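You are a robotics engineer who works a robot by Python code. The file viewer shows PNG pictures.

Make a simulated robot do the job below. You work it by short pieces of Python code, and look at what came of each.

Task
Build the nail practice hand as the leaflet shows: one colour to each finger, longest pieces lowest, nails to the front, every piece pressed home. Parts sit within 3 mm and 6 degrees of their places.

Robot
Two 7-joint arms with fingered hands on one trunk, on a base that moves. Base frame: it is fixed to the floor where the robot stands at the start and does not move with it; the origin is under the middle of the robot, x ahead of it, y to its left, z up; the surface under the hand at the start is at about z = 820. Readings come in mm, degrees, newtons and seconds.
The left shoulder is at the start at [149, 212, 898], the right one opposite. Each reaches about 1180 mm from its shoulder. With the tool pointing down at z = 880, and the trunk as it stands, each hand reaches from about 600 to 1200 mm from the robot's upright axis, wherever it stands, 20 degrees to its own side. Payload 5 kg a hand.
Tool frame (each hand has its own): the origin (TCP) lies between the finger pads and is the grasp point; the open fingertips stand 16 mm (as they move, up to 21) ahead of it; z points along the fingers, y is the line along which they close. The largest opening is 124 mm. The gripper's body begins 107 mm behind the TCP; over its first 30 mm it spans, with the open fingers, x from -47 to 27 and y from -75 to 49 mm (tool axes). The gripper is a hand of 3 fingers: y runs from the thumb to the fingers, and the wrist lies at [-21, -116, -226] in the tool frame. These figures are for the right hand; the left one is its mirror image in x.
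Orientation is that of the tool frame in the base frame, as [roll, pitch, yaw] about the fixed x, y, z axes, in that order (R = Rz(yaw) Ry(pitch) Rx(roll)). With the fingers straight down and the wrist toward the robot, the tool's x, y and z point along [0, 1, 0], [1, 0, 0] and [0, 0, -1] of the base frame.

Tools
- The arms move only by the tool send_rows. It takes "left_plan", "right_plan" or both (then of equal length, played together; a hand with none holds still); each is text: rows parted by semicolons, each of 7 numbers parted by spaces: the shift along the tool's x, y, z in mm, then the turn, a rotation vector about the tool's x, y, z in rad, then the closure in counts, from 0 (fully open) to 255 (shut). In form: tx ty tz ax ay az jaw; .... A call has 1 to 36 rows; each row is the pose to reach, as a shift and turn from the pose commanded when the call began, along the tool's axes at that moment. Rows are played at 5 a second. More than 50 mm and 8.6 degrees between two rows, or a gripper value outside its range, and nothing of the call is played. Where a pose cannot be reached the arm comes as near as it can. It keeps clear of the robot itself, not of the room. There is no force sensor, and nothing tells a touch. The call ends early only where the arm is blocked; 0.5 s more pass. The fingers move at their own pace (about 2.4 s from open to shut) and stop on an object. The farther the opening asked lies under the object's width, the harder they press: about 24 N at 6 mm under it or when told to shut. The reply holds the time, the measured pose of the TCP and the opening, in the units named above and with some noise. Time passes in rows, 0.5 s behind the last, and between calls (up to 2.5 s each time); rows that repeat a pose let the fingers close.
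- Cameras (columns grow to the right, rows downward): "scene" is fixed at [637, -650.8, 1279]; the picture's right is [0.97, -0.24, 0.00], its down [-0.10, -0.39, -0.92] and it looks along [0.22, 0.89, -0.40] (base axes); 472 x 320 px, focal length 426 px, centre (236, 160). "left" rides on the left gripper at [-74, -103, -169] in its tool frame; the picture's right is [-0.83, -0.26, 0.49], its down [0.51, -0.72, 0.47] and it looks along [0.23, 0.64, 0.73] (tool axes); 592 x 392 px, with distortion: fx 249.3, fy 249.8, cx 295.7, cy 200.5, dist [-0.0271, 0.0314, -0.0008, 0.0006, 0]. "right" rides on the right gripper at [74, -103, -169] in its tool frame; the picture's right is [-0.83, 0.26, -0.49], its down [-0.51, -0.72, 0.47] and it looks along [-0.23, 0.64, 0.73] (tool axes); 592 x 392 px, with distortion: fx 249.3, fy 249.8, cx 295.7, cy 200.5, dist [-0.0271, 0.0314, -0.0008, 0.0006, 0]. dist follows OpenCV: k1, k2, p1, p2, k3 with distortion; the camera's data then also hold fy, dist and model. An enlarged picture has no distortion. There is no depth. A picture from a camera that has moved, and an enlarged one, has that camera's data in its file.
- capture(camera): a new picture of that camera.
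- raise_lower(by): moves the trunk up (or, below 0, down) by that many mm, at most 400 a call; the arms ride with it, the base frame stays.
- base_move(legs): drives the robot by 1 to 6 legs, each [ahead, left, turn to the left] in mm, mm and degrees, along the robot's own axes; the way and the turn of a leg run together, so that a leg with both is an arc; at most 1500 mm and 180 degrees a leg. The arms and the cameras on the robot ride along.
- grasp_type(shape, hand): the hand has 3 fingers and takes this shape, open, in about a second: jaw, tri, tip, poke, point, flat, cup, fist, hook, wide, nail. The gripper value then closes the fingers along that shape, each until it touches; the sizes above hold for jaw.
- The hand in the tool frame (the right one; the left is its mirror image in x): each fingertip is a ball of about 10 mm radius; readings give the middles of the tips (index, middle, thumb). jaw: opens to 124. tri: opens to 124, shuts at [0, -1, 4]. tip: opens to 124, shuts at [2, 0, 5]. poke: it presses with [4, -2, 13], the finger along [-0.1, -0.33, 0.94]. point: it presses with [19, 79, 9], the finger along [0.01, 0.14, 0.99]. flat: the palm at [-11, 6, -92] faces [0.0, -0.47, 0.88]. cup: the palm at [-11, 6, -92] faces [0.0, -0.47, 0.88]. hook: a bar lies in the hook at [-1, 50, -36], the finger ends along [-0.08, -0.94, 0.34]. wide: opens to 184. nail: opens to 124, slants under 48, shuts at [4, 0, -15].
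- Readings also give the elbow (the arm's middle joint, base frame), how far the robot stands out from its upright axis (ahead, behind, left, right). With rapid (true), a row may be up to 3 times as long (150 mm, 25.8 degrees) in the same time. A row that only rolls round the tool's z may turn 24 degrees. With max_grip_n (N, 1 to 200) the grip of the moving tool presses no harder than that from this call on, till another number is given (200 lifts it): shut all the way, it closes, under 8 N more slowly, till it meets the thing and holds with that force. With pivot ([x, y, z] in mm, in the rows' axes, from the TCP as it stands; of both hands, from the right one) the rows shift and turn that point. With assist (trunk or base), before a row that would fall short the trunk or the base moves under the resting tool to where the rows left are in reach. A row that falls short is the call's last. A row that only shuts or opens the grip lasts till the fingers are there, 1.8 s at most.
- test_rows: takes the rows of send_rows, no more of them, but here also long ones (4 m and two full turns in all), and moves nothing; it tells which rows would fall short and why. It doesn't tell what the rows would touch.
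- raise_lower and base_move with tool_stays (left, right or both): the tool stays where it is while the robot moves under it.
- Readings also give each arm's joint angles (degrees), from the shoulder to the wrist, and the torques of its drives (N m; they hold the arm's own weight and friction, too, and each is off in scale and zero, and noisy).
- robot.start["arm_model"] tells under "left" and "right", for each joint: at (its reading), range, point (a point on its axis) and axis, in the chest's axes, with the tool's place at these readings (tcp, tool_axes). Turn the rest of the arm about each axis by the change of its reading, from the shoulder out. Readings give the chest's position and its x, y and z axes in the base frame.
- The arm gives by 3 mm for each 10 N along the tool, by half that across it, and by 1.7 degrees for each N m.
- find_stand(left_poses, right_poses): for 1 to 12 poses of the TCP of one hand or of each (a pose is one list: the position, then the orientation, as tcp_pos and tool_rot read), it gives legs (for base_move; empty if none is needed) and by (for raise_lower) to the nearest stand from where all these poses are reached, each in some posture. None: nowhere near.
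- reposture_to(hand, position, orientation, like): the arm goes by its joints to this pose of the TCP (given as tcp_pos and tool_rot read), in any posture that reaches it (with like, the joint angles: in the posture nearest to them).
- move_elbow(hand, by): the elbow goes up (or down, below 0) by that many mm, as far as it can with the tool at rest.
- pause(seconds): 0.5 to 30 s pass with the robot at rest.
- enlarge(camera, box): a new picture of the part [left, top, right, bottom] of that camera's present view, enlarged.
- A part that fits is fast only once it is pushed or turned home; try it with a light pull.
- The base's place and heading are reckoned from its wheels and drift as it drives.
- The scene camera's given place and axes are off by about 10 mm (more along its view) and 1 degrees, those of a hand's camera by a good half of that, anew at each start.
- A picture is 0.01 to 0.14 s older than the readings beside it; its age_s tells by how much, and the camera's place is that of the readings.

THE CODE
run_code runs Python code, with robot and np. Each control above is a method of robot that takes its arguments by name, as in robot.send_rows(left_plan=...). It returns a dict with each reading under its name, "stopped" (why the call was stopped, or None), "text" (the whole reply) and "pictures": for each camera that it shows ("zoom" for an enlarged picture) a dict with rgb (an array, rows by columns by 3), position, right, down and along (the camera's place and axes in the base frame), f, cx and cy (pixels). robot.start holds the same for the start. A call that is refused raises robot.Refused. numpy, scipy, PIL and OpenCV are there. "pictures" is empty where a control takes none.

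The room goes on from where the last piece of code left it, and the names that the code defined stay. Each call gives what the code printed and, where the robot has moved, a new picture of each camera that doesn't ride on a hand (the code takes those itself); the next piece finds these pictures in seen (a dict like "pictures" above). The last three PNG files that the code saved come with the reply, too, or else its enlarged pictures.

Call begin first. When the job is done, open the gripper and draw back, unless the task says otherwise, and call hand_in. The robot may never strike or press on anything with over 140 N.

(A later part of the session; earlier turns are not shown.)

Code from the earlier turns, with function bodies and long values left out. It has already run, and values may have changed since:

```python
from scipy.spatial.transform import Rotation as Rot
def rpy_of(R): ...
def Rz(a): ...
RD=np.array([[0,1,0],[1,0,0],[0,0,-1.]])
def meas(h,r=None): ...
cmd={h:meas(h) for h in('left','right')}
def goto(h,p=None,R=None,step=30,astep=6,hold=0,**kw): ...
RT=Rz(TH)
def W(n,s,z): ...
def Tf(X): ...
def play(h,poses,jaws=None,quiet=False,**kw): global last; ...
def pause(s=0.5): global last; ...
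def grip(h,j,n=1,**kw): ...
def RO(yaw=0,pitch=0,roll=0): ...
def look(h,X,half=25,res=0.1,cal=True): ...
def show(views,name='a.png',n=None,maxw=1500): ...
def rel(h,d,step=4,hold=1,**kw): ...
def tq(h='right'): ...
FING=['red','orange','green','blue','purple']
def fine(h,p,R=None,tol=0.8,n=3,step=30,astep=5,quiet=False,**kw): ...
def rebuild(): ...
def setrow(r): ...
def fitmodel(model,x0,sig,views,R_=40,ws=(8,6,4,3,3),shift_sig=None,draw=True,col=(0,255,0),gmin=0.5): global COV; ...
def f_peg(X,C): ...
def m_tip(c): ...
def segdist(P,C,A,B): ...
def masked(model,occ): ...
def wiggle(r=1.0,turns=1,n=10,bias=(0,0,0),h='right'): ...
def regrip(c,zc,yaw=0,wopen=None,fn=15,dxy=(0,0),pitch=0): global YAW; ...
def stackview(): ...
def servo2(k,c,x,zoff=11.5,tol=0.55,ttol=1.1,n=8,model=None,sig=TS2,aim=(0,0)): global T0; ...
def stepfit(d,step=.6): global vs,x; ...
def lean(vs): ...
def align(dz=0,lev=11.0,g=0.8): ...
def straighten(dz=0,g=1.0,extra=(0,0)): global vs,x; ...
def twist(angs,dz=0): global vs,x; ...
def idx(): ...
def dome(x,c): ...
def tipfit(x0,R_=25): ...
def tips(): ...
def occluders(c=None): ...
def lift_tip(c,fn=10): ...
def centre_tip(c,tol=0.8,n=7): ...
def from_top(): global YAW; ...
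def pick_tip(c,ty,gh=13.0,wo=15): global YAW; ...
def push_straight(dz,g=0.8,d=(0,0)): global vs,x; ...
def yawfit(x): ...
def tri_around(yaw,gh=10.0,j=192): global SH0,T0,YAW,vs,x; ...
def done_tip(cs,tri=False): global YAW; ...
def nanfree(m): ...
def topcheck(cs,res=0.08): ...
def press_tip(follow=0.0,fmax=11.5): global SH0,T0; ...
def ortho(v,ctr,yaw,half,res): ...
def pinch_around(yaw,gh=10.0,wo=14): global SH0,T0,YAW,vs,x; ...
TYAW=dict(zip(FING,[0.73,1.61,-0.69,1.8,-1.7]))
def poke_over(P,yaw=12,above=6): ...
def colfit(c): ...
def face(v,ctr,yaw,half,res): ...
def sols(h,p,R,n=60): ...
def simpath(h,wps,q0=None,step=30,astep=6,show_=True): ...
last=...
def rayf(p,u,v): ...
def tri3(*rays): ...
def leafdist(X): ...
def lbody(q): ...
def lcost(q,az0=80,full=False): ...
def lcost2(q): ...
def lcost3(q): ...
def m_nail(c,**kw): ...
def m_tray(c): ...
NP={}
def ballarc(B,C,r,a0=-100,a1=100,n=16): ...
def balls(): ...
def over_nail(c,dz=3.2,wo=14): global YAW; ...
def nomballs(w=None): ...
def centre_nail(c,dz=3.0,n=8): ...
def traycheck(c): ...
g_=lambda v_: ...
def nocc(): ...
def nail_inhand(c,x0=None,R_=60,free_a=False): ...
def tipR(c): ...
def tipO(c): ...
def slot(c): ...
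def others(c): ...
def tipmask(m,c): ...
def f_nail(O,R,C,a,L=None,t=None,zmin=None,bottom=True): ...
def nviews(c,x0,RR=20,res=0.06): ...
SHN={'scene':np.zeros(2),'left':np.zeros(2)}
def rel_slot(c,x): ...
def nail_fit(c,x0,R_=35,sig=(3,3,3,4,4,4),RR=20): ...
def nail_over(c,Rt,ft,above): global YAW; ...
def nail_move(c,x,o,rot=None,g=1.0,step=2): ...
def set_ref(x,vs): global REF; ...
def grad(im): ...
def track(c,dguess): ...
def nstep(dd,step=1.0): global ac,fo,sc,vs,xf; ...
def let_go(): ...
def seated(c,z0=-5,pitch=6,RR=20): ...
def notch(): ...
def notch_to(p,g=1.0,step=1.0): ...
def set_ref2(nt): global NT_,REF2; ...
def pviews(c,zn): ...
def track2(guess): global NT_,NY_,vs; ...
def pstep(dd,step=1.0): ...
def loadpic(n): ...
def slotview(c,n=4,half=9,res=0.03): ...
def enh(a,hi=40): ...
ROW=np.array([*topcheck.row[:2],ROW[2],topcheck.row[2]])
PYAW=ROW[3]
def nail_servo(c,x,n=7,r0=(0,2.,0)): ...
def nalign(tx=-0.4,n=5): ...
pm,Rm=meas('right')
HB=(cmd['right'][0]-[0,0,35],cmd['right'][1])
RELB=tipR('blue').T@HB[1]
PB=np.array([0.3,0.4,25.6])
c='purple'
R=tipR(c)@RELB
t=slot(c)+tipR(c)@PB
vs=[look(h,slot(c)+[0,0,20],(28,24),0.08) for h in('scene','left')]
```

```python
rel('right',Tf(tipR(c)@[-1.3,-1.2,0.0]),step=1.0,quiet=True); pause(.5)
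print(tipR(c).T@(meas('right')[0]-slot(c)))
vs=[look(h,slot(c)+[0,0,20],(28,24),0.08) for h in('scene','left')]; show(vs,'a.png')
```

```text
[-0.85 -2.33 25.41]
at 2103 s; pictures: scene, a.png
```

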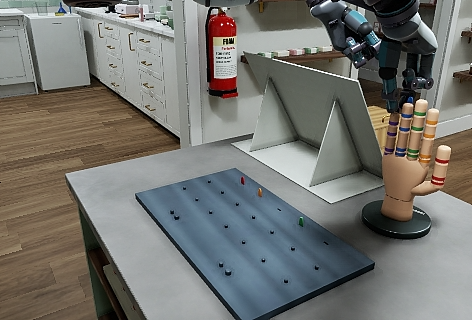

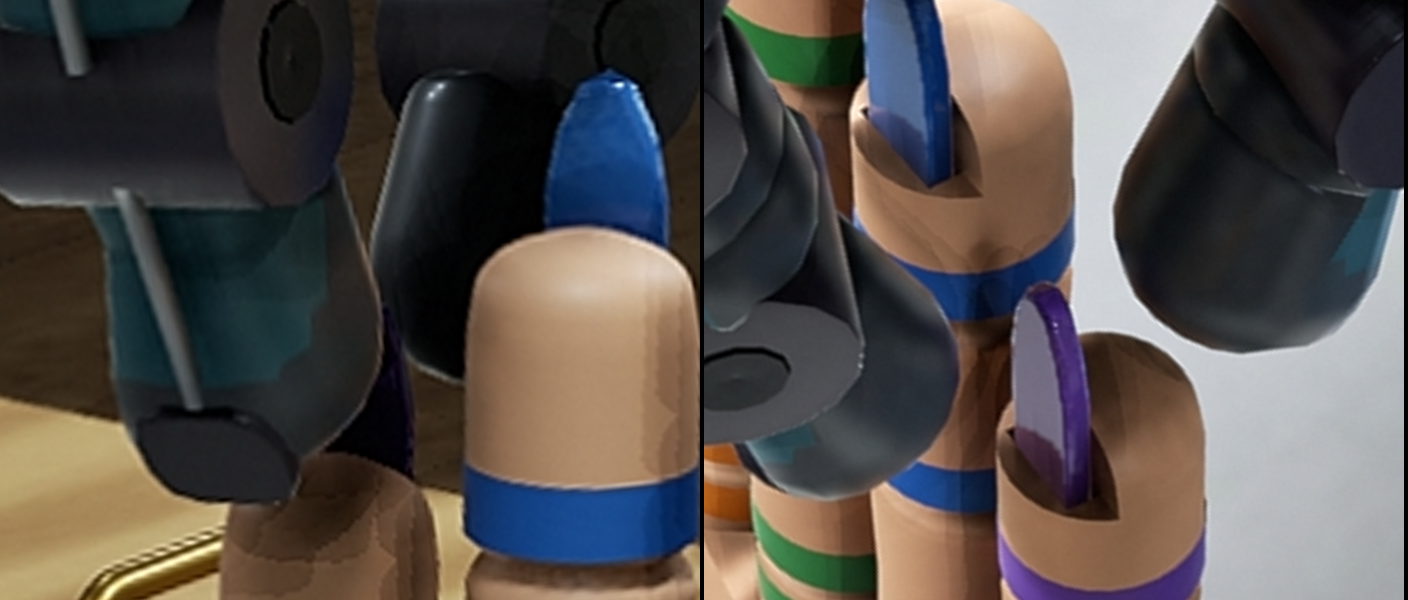

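```python
play('right',[cmd['right']]*6,[236,242,248,255,255,255],quiet=True,max_grip_n=6); pause(.5); print(last['right_grip_width'])
x=np.array([*Tf(slot(c)+[0,0,-5]),0,0,PYAW+TYAW[c]]); vs,qs=nviews(c,x); print(qs,SHN); set_ref(x,vs); T0=tq(); xf=x.copy()
show(vs,'a.png')
nstep([0,0,-2]); nstep([0,0,-2]); show([v['rgb'] for v in vs],'b.png')
```

```text
0.0
[0.63, 0.57] {'scene': array([-1.05,  0.54]), 'left': array([0., 0.]), 'l': array([ 2.08, -0.29])}
free foot [-0.15 -0.24 -5.22] res 0.03 match [0.88, 0.85] | swing [0.14 0.53 0.09 0.04] foot [-0.36 -0.18 -5.26] [0.69] reg [0.66, 0.61] sh [-1.35  0.67] F [0.93 0.67 1.03]
free foot [-0.03 -0.19 -5.74] res 0.01 match [0.87, 0.89] | swing [-0.11  0.01  2.18 -0.08] foot [-0.03 -0.23 -5.66] [0.62] reg [0.66, 0.65] sh [-1.2   0.56] F [1.59 0.94 2.77]
at 2108 s; pictures: scene, a.png, b.png
```

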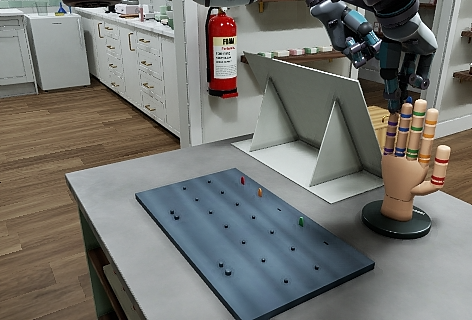

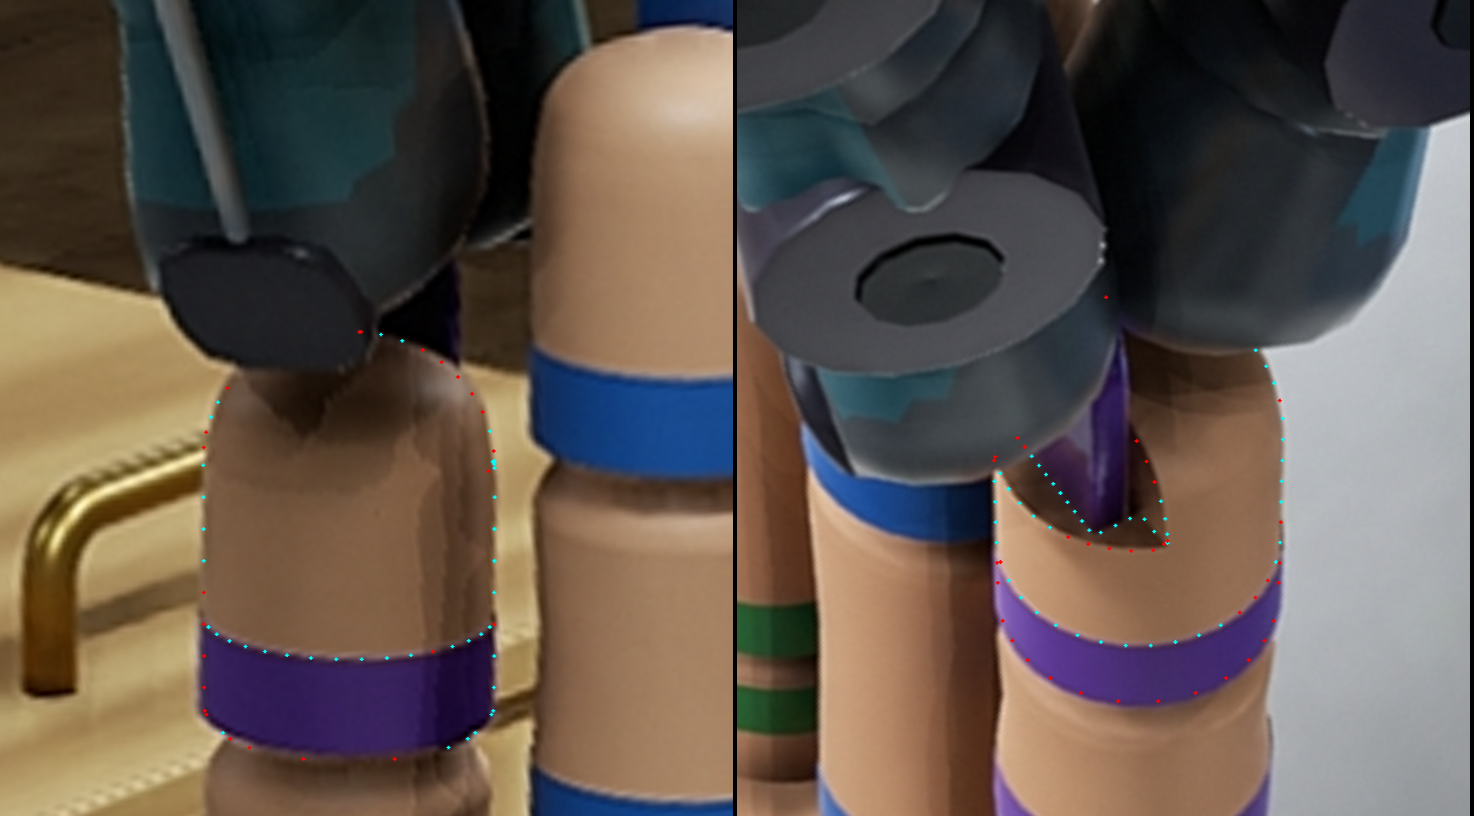

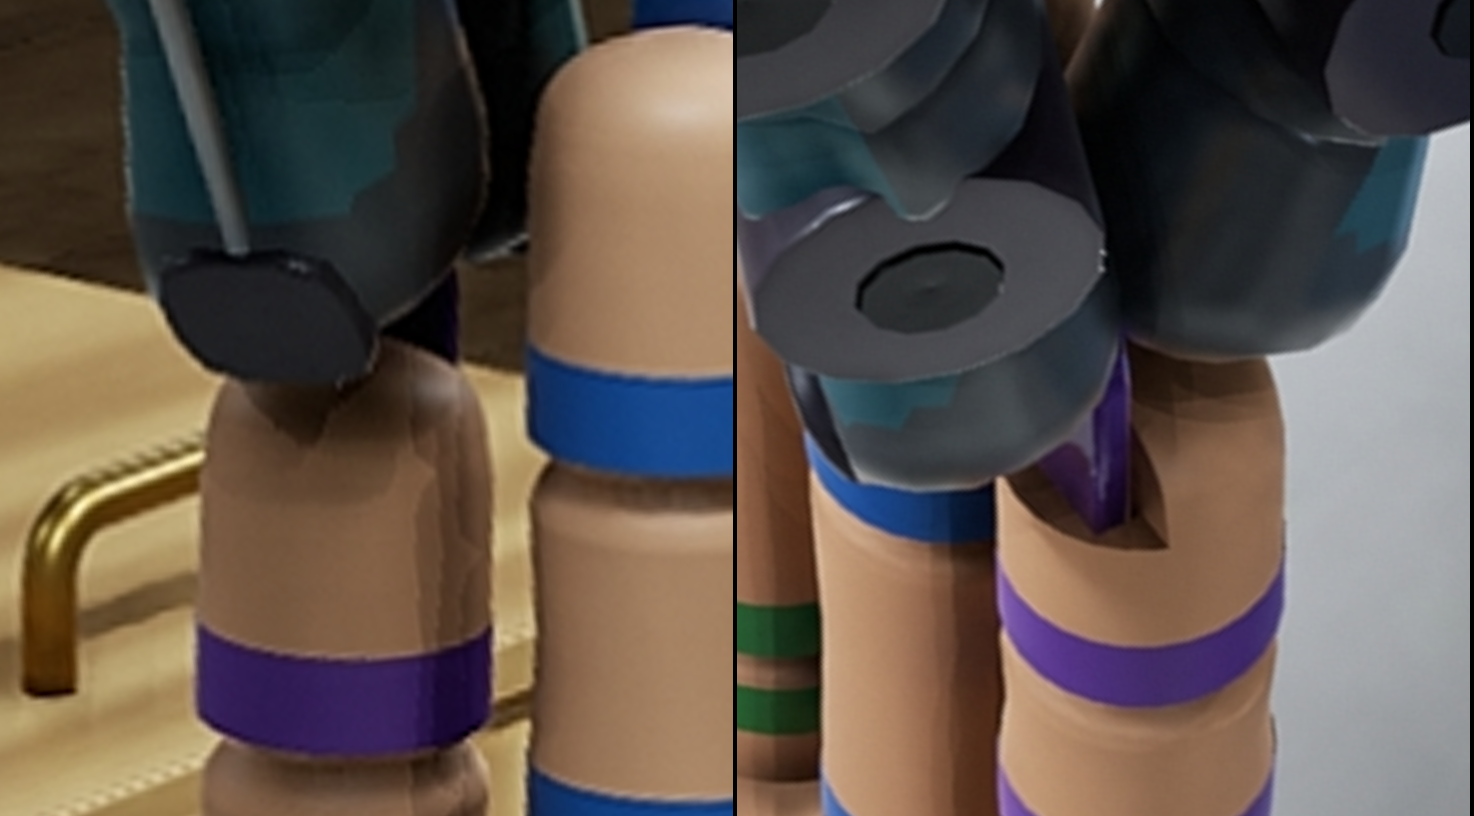

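```python
nstep([2.3,-0.4,0]); print(SHN['l']); nstep([0,0,-2]); print(SHN['l']); nstep([0,0,-1.5]); print(SHN['l']); show([v['rgb'] for v in vs],'a.png')
nstep([0,0,5.5],step=2); print(SHN['l']); nstep([0,0,2]); print(SHN['l']); show([v['rgb'] for v in vs],'b.png')
```

```text
free foot [ 0.27 -0.38 -5.39] res 0.04 match [0.85, 0.78] | swing [0.25 1.65 1.03 0.05] foot [-0.4  -0.29 -5.43] [0.59] reg [0.63, 0.72] sh [-0.03  0.16] F [-0.21 -0.11  1.15]
[0.47 0.14]
free foot [ 0.42  0.07 -6.06] res 0.05 match [0.83, 0.8] | swing [ 0.2   1.58  0.17 -0.01] foot [-0.22  0.15 -6.03] [0.37] reg [0.68, 0.65] sh [-0.34  0.19] F [1.08 0.21 4.17]
[0.6  0.52]
free foot [ 0.3  -0.27 -6.34] res 0.01 match [0.8, 0.81] | swing [-0.02  0.68  1.67 -0.09] foot [ 0.02 -0.28 -6.25] [0.5] reg [0.63, 0.67] sh [-0.27  0.23] F [2.67 2.02 5.14]
[0.7  0.33]
free foot [ 0.29 -0.28 -5.12] res 0.01 match [0.81, 0.81] | swing [ 0.33  1.76 -0.09  0.03] foot [-0.42 -0.14 -5.13] [0.67] reg [0.67, 0.72] sh [-0.06  0.43] F [-2.44 -0.26  0.8 ]
[ 1.17 -0.68]
free foot [ 0.15 -0.06 -4.79] res 0.03 match [0.84, 0.75] | swing [-0.04  0.62  2.62 -0.08] foot [-0.1  -0.08 -4.71] [0.53] reg [0.69, 0.66] sh [0.07 0.42] F [ 1.15  0.36 -2.75]
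[ 2.2  -1.53]
at 2115 s; pictures: scene, a.png, b.png
```

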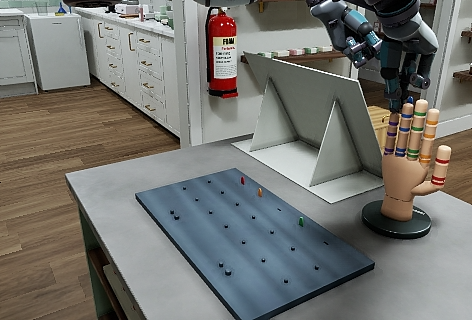

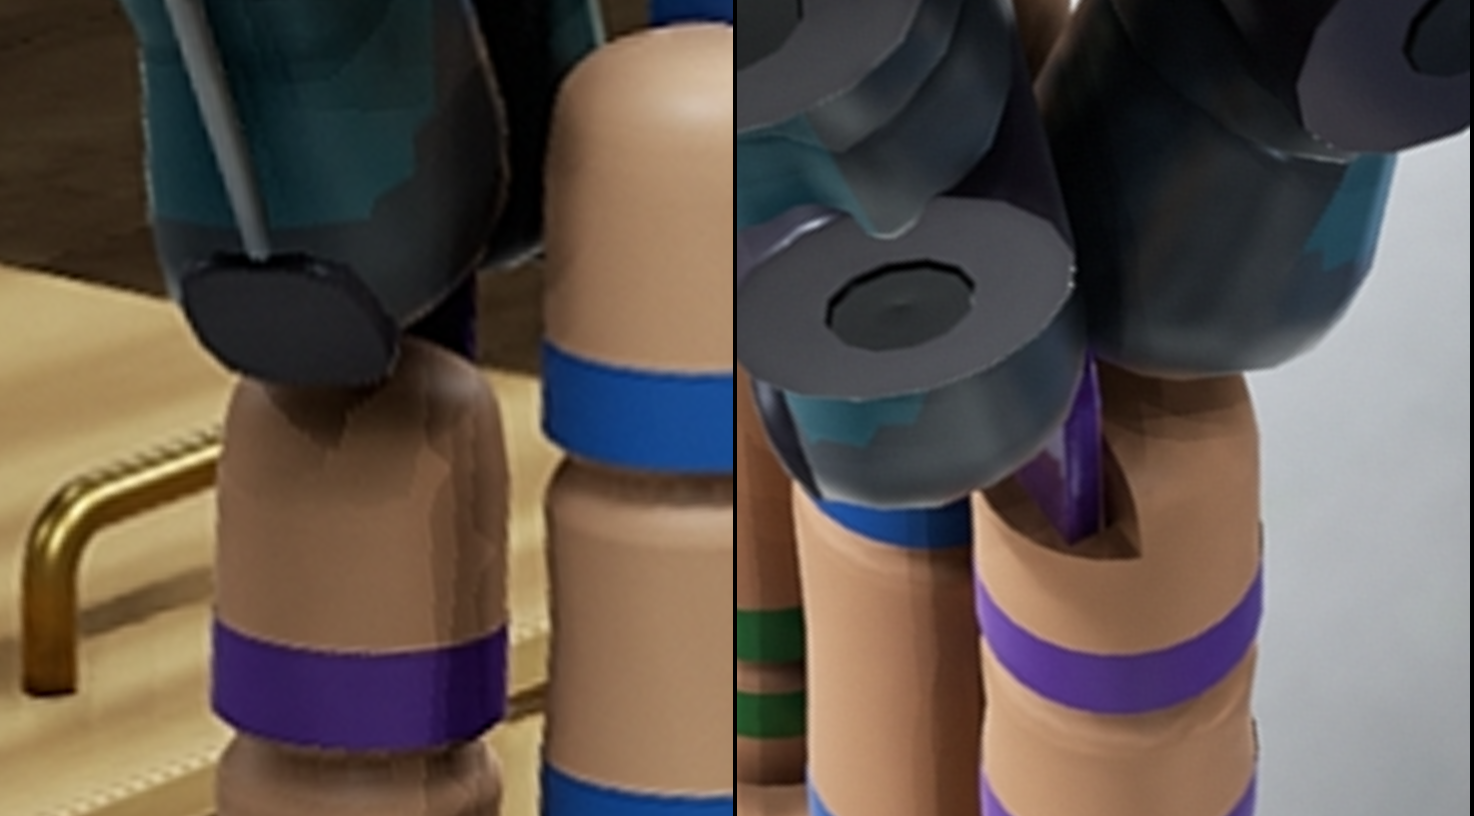

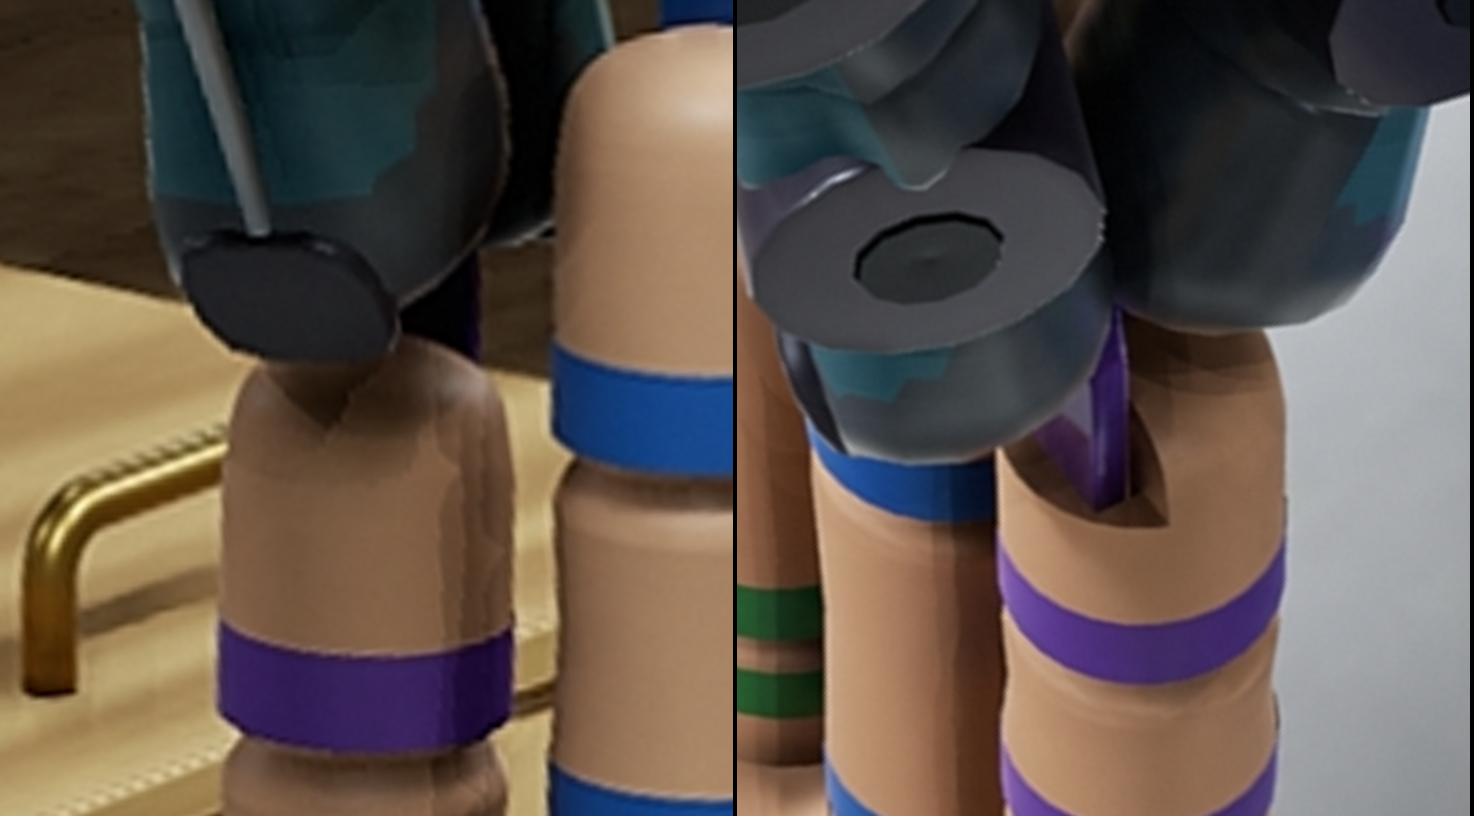

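```python
nstep([1.5,0,-2.5]); print(SHN['l']); let_go()
y,top,vs=seated(c,z0=-5,pitch=0); print(SHN); show(vs,'a.png')
rel('right',(0,0,35),step=10,quiet=True)
goto('right',W(950,-380,1130),RO(-4),step=20,astep=4,quiet=True)
show(stackview(),'b.png')
```

```text
free foot [ 1.08 -0.72 -5.64] res 0.06 match [0.82, 0.73] | swing [ 0.57  4.12  2.47 -0.01] foot [-0.59 -0.52 -5.58] [0.53] reg [0.51, 0.65] sh [ 0.23 -0.06] F [ 0.83  1.43 -0.66]
[ 1.24 -0.45]
w 15.9
purple at mouth [0.05 0.03] depth 4.67758070164343 rot [1.06 0.21 2.34] top [ 0.14 -0.36 21.32] q [0.68, 0.7] [0.7, 0.91]
{'scene': array([-0.28,  0.16]), 'left': array([0., 0.]), 'l': array([ 1.78, -0.38])}
at 2131 s; pictures: scene, a.png, b.png
```

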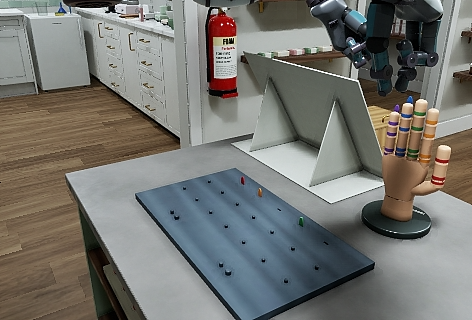

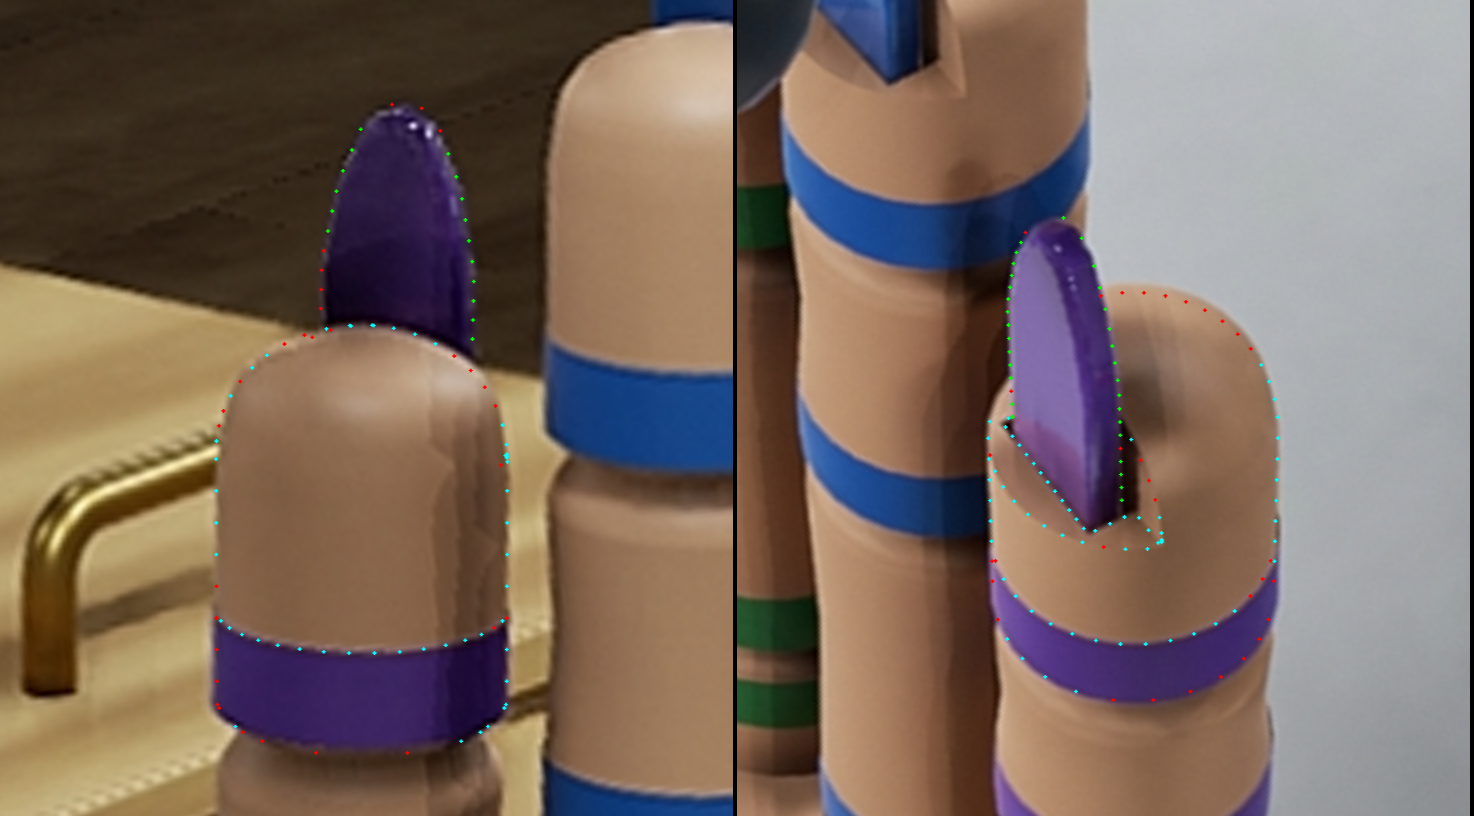

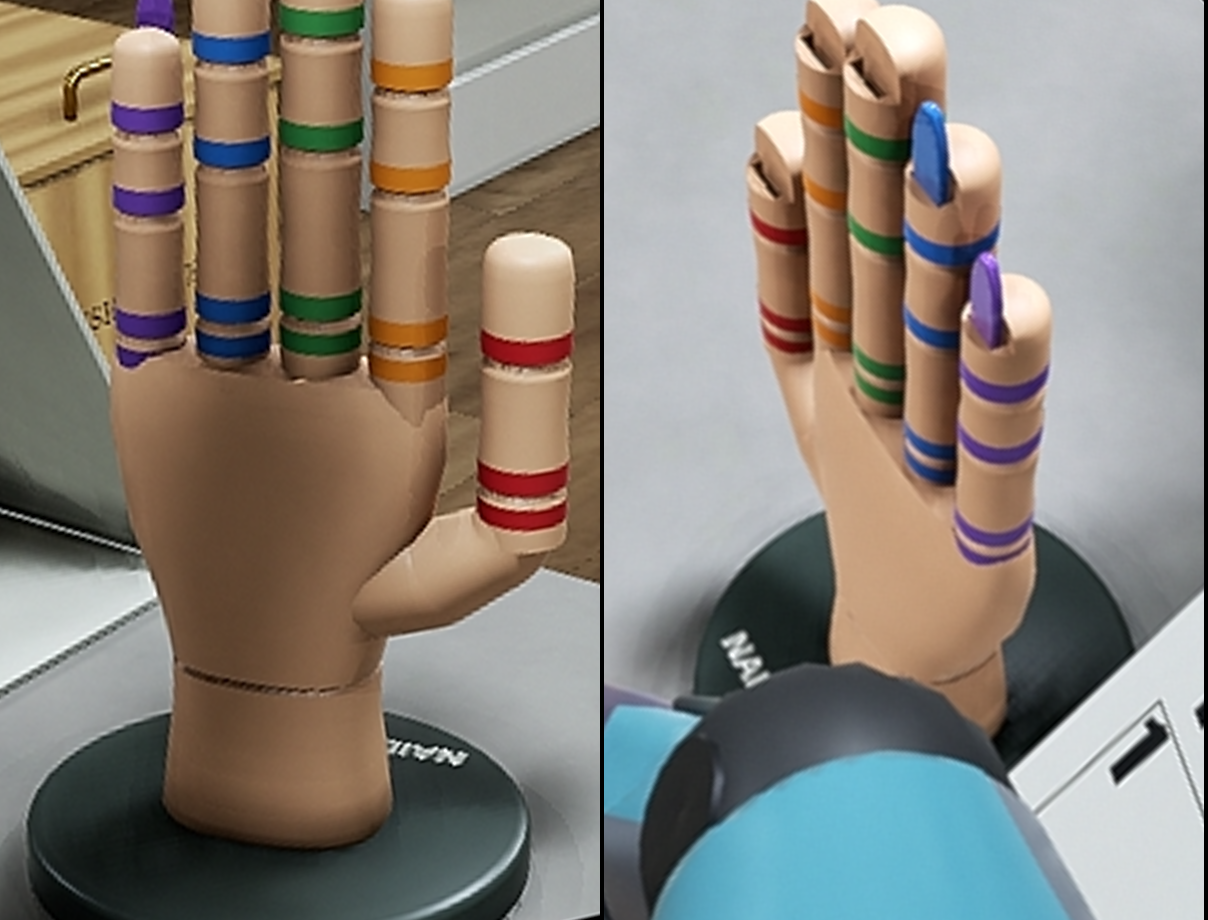

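```python
def rowfit(draw=True):
    global ROW,PYAW
    vs=[look('scene',W(1085,-344,1010),(66,70),0.1),look('left',W(1085,-340,1020),(42,66),0.1)]
    vs[0]['cx']+=0.2*10; vs[1]['cx']+=-0.2*10; vs[1]['cy']+=0.9*10
    R0=np.array(ROW); occ={c_:others(c_) for c_ in FING}
    def m(x,C,j):
        out=[]
        for c_ in FING:
            O=Tf(tipO(c_))-R0[:3]; O=x[:3]+Rz(x[3]-R0[3])@O
            out.append(masked(m_tip(c_),occ[c_])([*O,0,0,x[3]+TYAW[c_]],C,j))
        return tuple(np.concatenate([o[k] for o in out]) for k in range(3))
    best=None
    for dy in(-3,0,3):
        x,q,sh=fitmodel(m,R0+[0,0,0,dy],[.7,.7,.2,3],vs,R_=0,shift_sig=0.5,ws=(20,14,10,6,4,3),draw=False)
        if best is None or sum(q)>best[0]: best=(sum(q),x)
    x,q,sh=fitmodel(m,best[1],[.5,.5,.1,3],vs,R_=0,shift_sig=0.5,ws=(10,6,4,3)); print('row',x,q,sh.ravel())
    x[2]=R0[2]; ROW=x; PYAW=x[3]; setrow(x); rebuild(); SHN['scene']=np.array([0.2,0])+sh[0]; return vs
vs=rowfit(); show(vs,'a.png')
```

```text
row [1080.59 -327.06  879.4    15.18] [0.7, 0.74] [ 1.26 -0.14  0.25 -0.05]
at 2131 s; pictures: a.png
```

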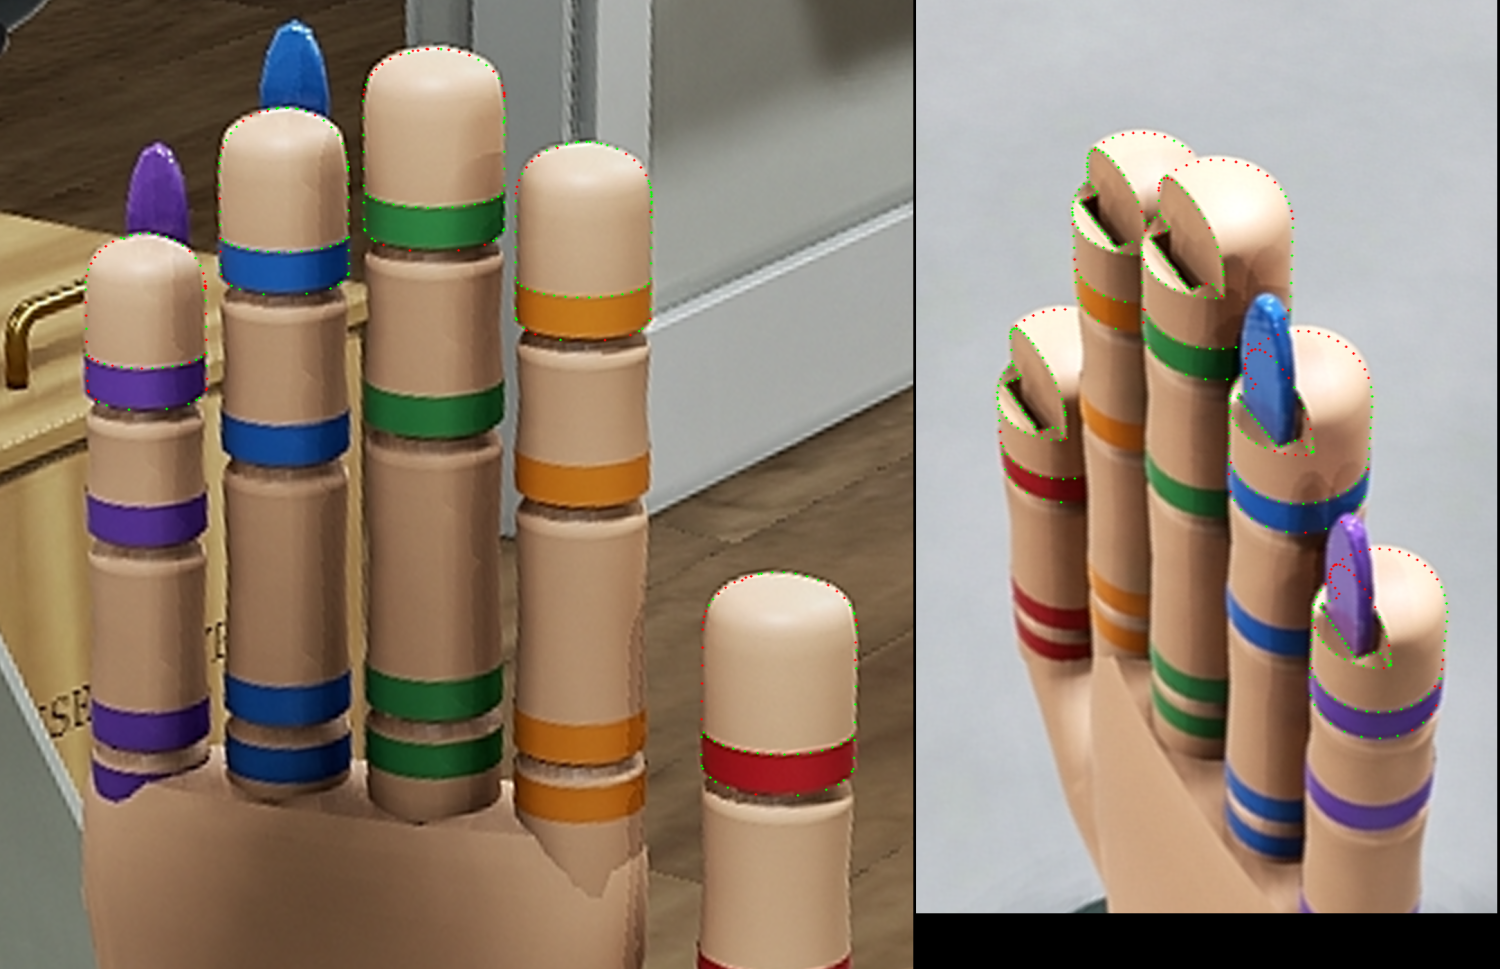

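```python
ROW=np.array([1081.0,-328.4,879.43,15.5]); PYAW=ROW[3]; setrow(ROW); rebuild(); SHN['scene']=np.array([0.2,0.])
c='orange'; WOP=14; RN=RO(-8,-3,0)
goto('right',W(900,-300,1100),RN,step=25,astep=4,quiet=True)
NP[c]=np.array(NP[c])+[-1.4,0.7,0.2]
over_nail(c,dz=2.4)
def centre_nail(c,dz=2.4,n=8,ty=-1.0):
    for i in range(n):
        e,q,vs=traycheck(c); d=e+[0,-ty,dz]
        if min(q)<0.3 or np.abs(d).max()>5: show(vs); raise RuntimeError('poor fit')
        if abs(d[0])<0.6 and abs(d[1])<1.0 and abs(d[2])<0.5: return vs
        goto('right',cmd['right'][0]+0.6*meas('right')[1]@d,None,hold=1,quiet=True); pause(.5)
    show(vs); raise RuntimeError('not centred')
vs=centre_nail(c,2.3); show(vs,'a.png')
```

```text
nail [-0.44  0.78 -0.67] [0.43, 0.74] ball q [0.62, 0.75] [ 0.1 -1.4  2.4  0.7] top from pinch (tool) [-0.76 -0.8  -1.59]
nail [ 0.41 -0.1  -0.2 ] [0.48, 0.86] ball q [0.67, 0.54] [1.4 0.4 1.2 0.7] top from pinch (tool) [-0.07 -0.66 -2.76]
at 2146 s; pictures: scene, a.png
```

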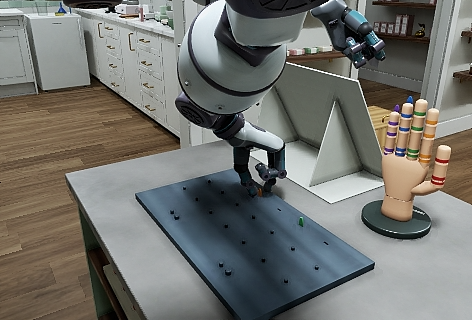

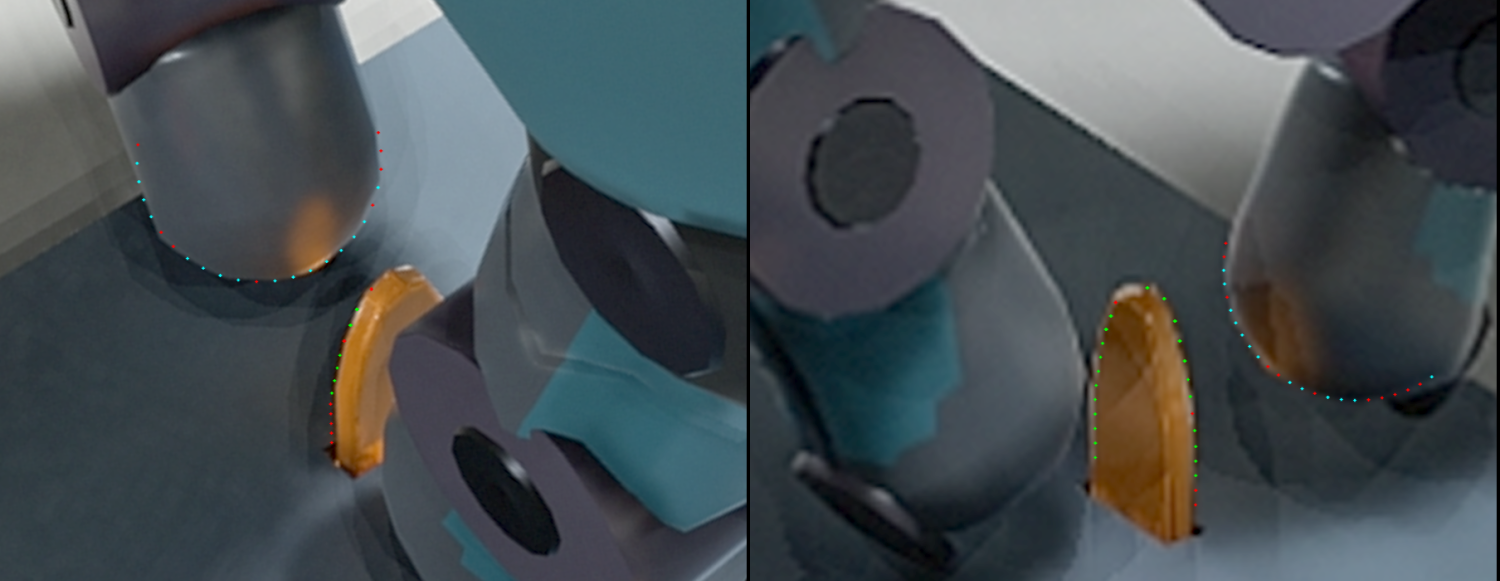

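```python
rel('right',(0.5,0,1.0),step=1,quiet=True); pause(.5)
e,q,vs=traycheck(c); show(vs,'a.png')
```

```text
nail [-0.71 -0.06 -1.08] [0.5, 0.85] ball q [0.67, 0.71] [-0.3  0.1  2.1 -0.3] top from pinch (tool) [ 0.55 -1.32 -1.81]
at 2147 s; pictures: scene, a.png
```

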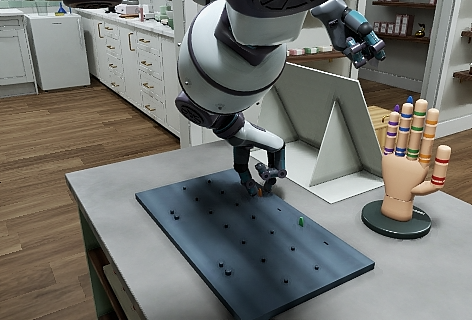

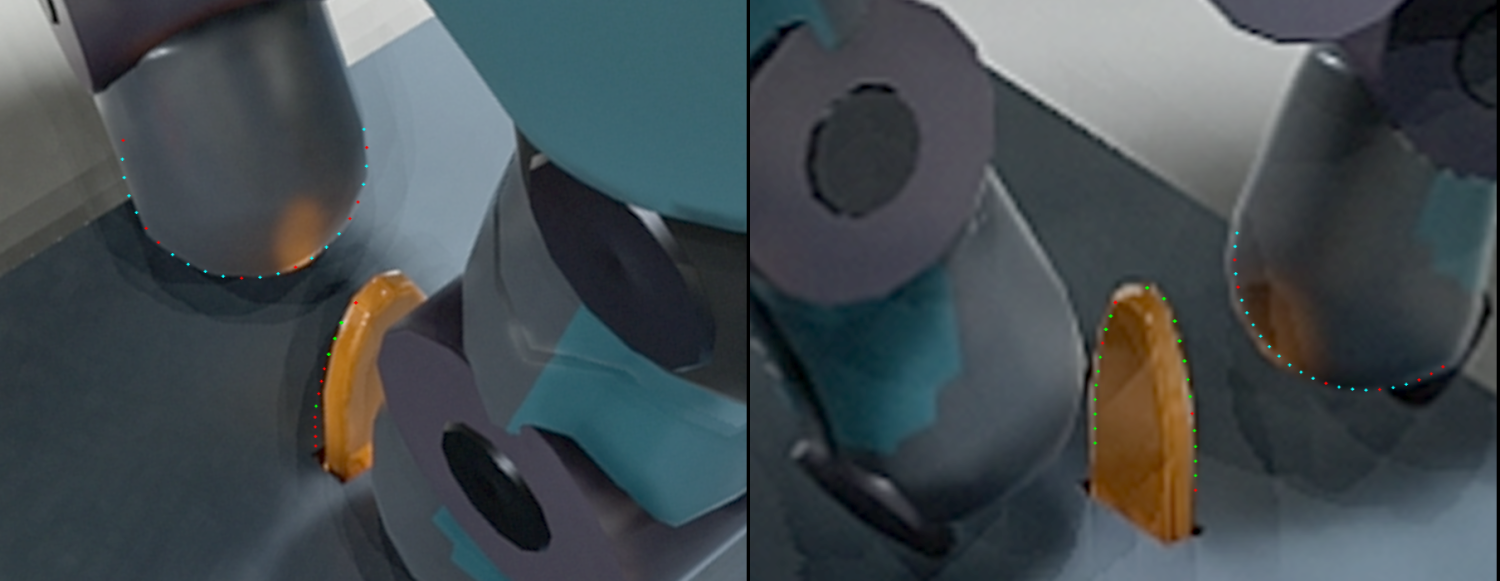

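```python
def pick_nail(c):
    global WOP
    Xn=W(*NP[c])-[0,0,6]
    grip('right',255,5,max_grip_n=6); pause(.5); print('w',last['right_grip_width'])
    v_b=look('scene',Xn,(16,22),0.05)
    rel('right',(0,0,11),step=1.5,quiet=True); pause(.5)
    v_c=look('scene',Xn,(16,22),0.05); v_d=look('right',Xn,(16,22),0.05); WOP=0
    show([np.uint8(255*(v['rgb']/255.)**0.65) for v in(v_b,v_c,v_d)],'a.png')
pick_nail(c)
```

```text
w 0.0
at 2152 s; pictures: scene, a.png
```

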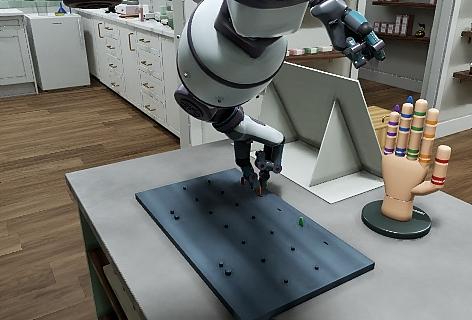

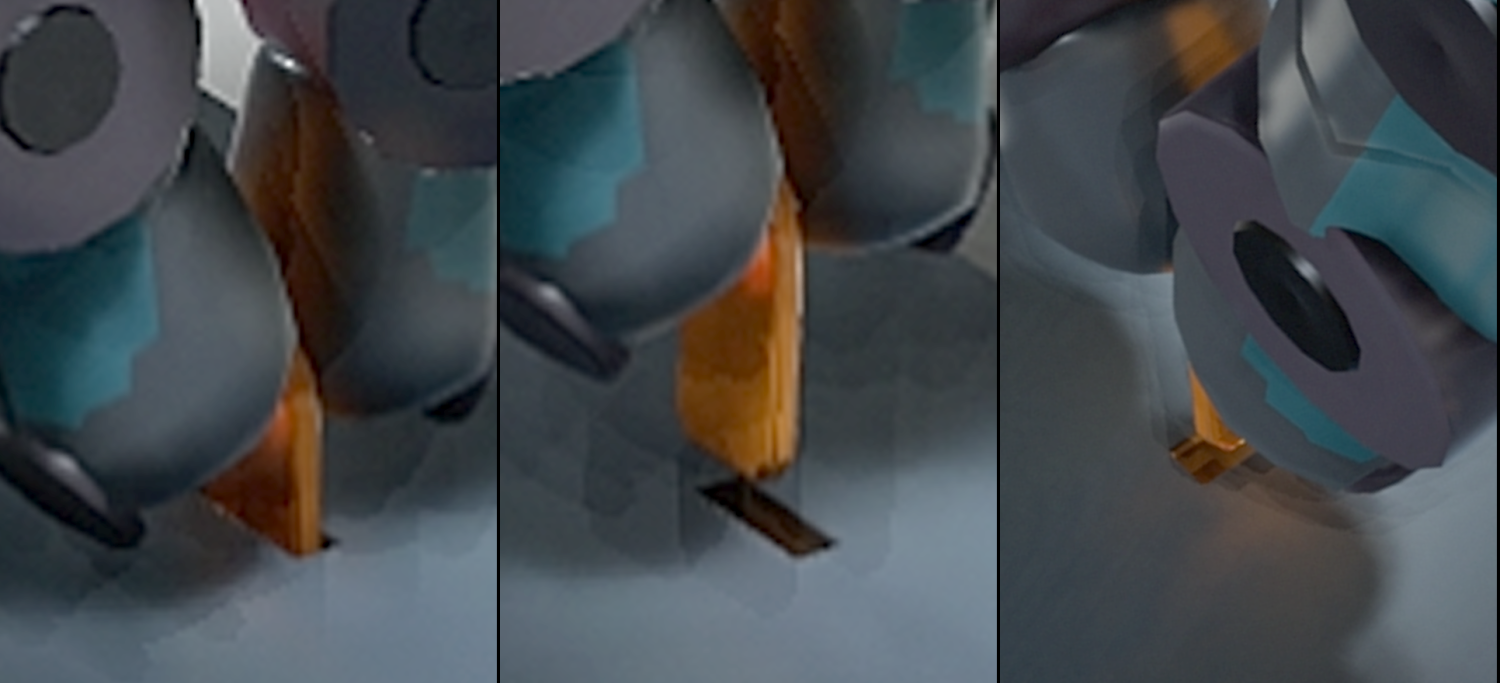

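```python
Rt=(RELB@RD.T).T; ft=RELB.T@np.array([-0.6,-0.3,-28.2]); print(Rot.from_matrix(Rt).as_euler('xyz',degrees=True),ft)
rel('right',(0,0,15),step=5,quiet=True)
x0=nail_over(c,Rt,ft,above=22); x0[3]=2
x,vs,q,qs=nail_fit(c,x0,R_=70,sig=(4,4,4,6,6,8)); show(vs,'a.png')
```

```text
[ 0.04 -0.84 11.77] [-0.31 -0.13 28.21]
nail-slot [-1.03  2.42 21.33] rot [ 0.34  7.6  -0.9 ] sd [0.03 0.08 0.03 0.32 0.53 0.48] q [0.61, 0.61] [0.68, 0.66] sh [ 0.2  -0.01] [0.89 1.39]
at 2165 s; pictures: scene, a.png
```

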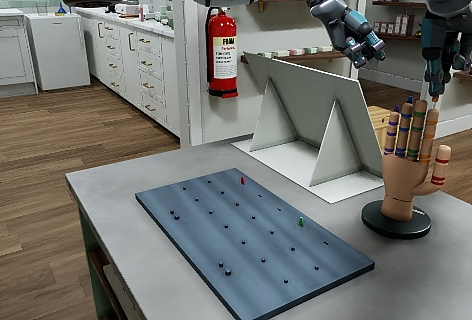

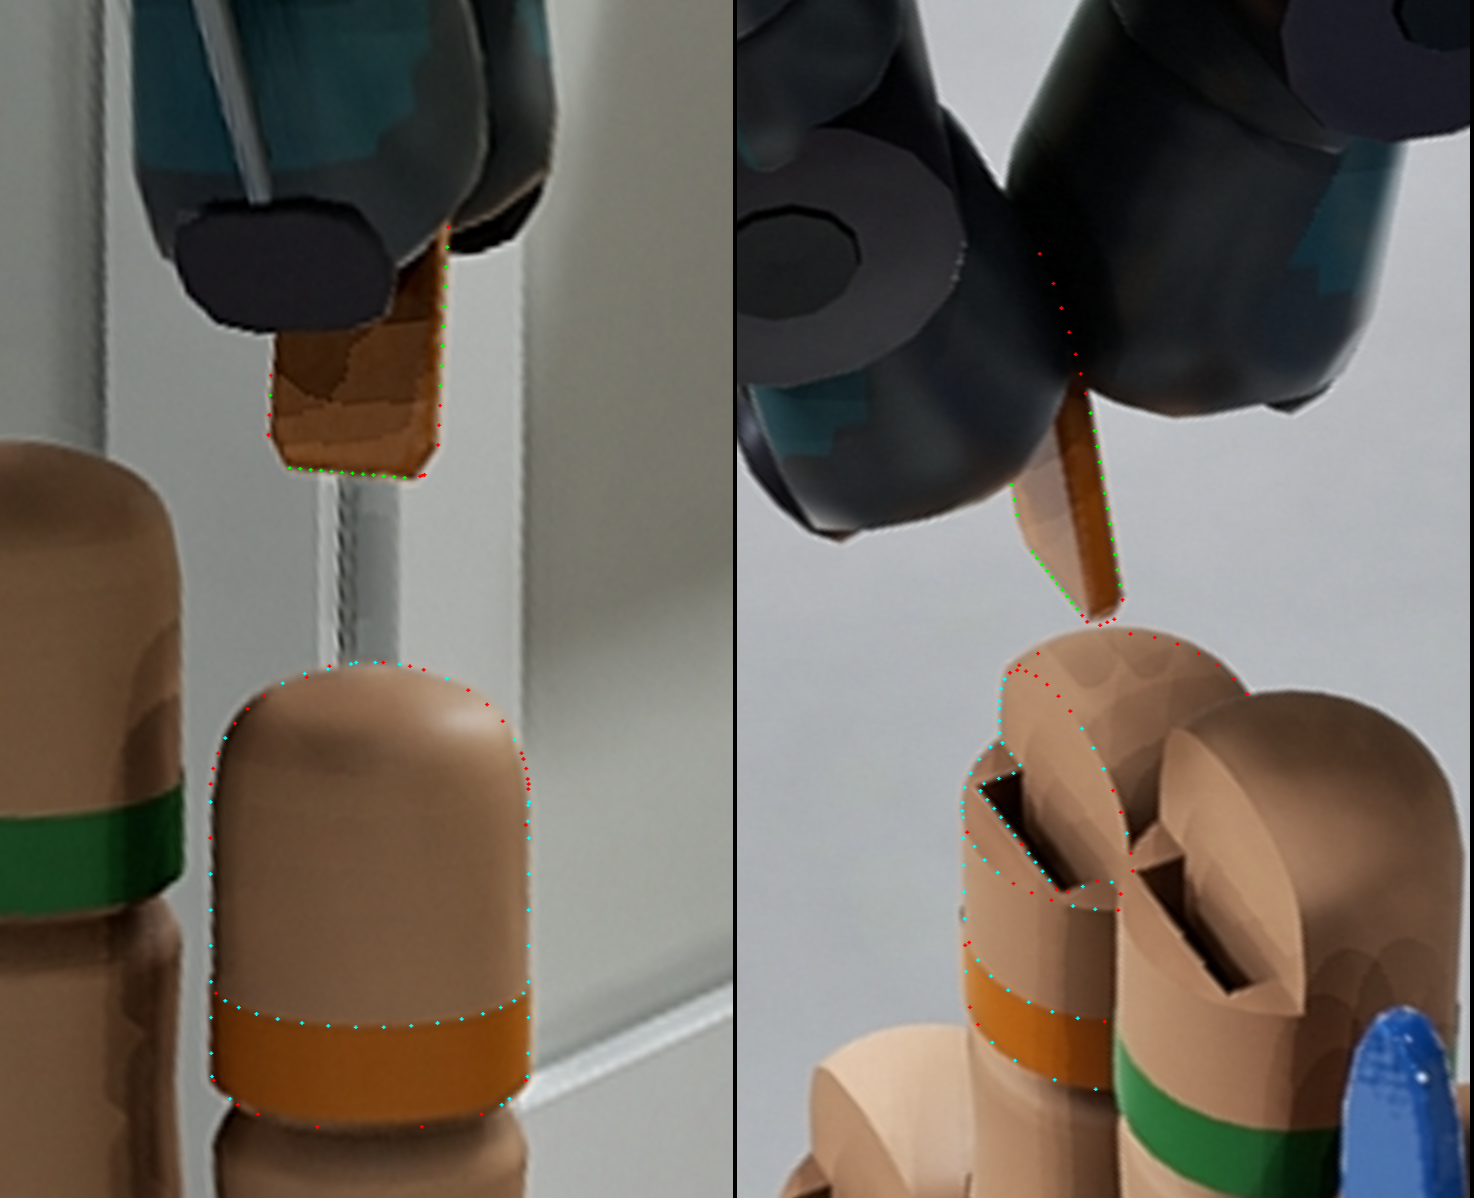

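```python
x,ok=nail_servo(c,x,r0=(0,3.5,0)); print(ok); show(vs,'a.png')
```

```text
nail-slot [ 0.25 -0.4  13.54] rot [ 0.63  3.27 -1.2 ] sd [0.04 0.07 0.03 0.32 0.53 0.56] q [0.58, 0.73] [0.79, 0.62] sh [ 0.18 -0.06] [0.93 1.35]
True
at 2167 s; pictures: scene, a.png
```

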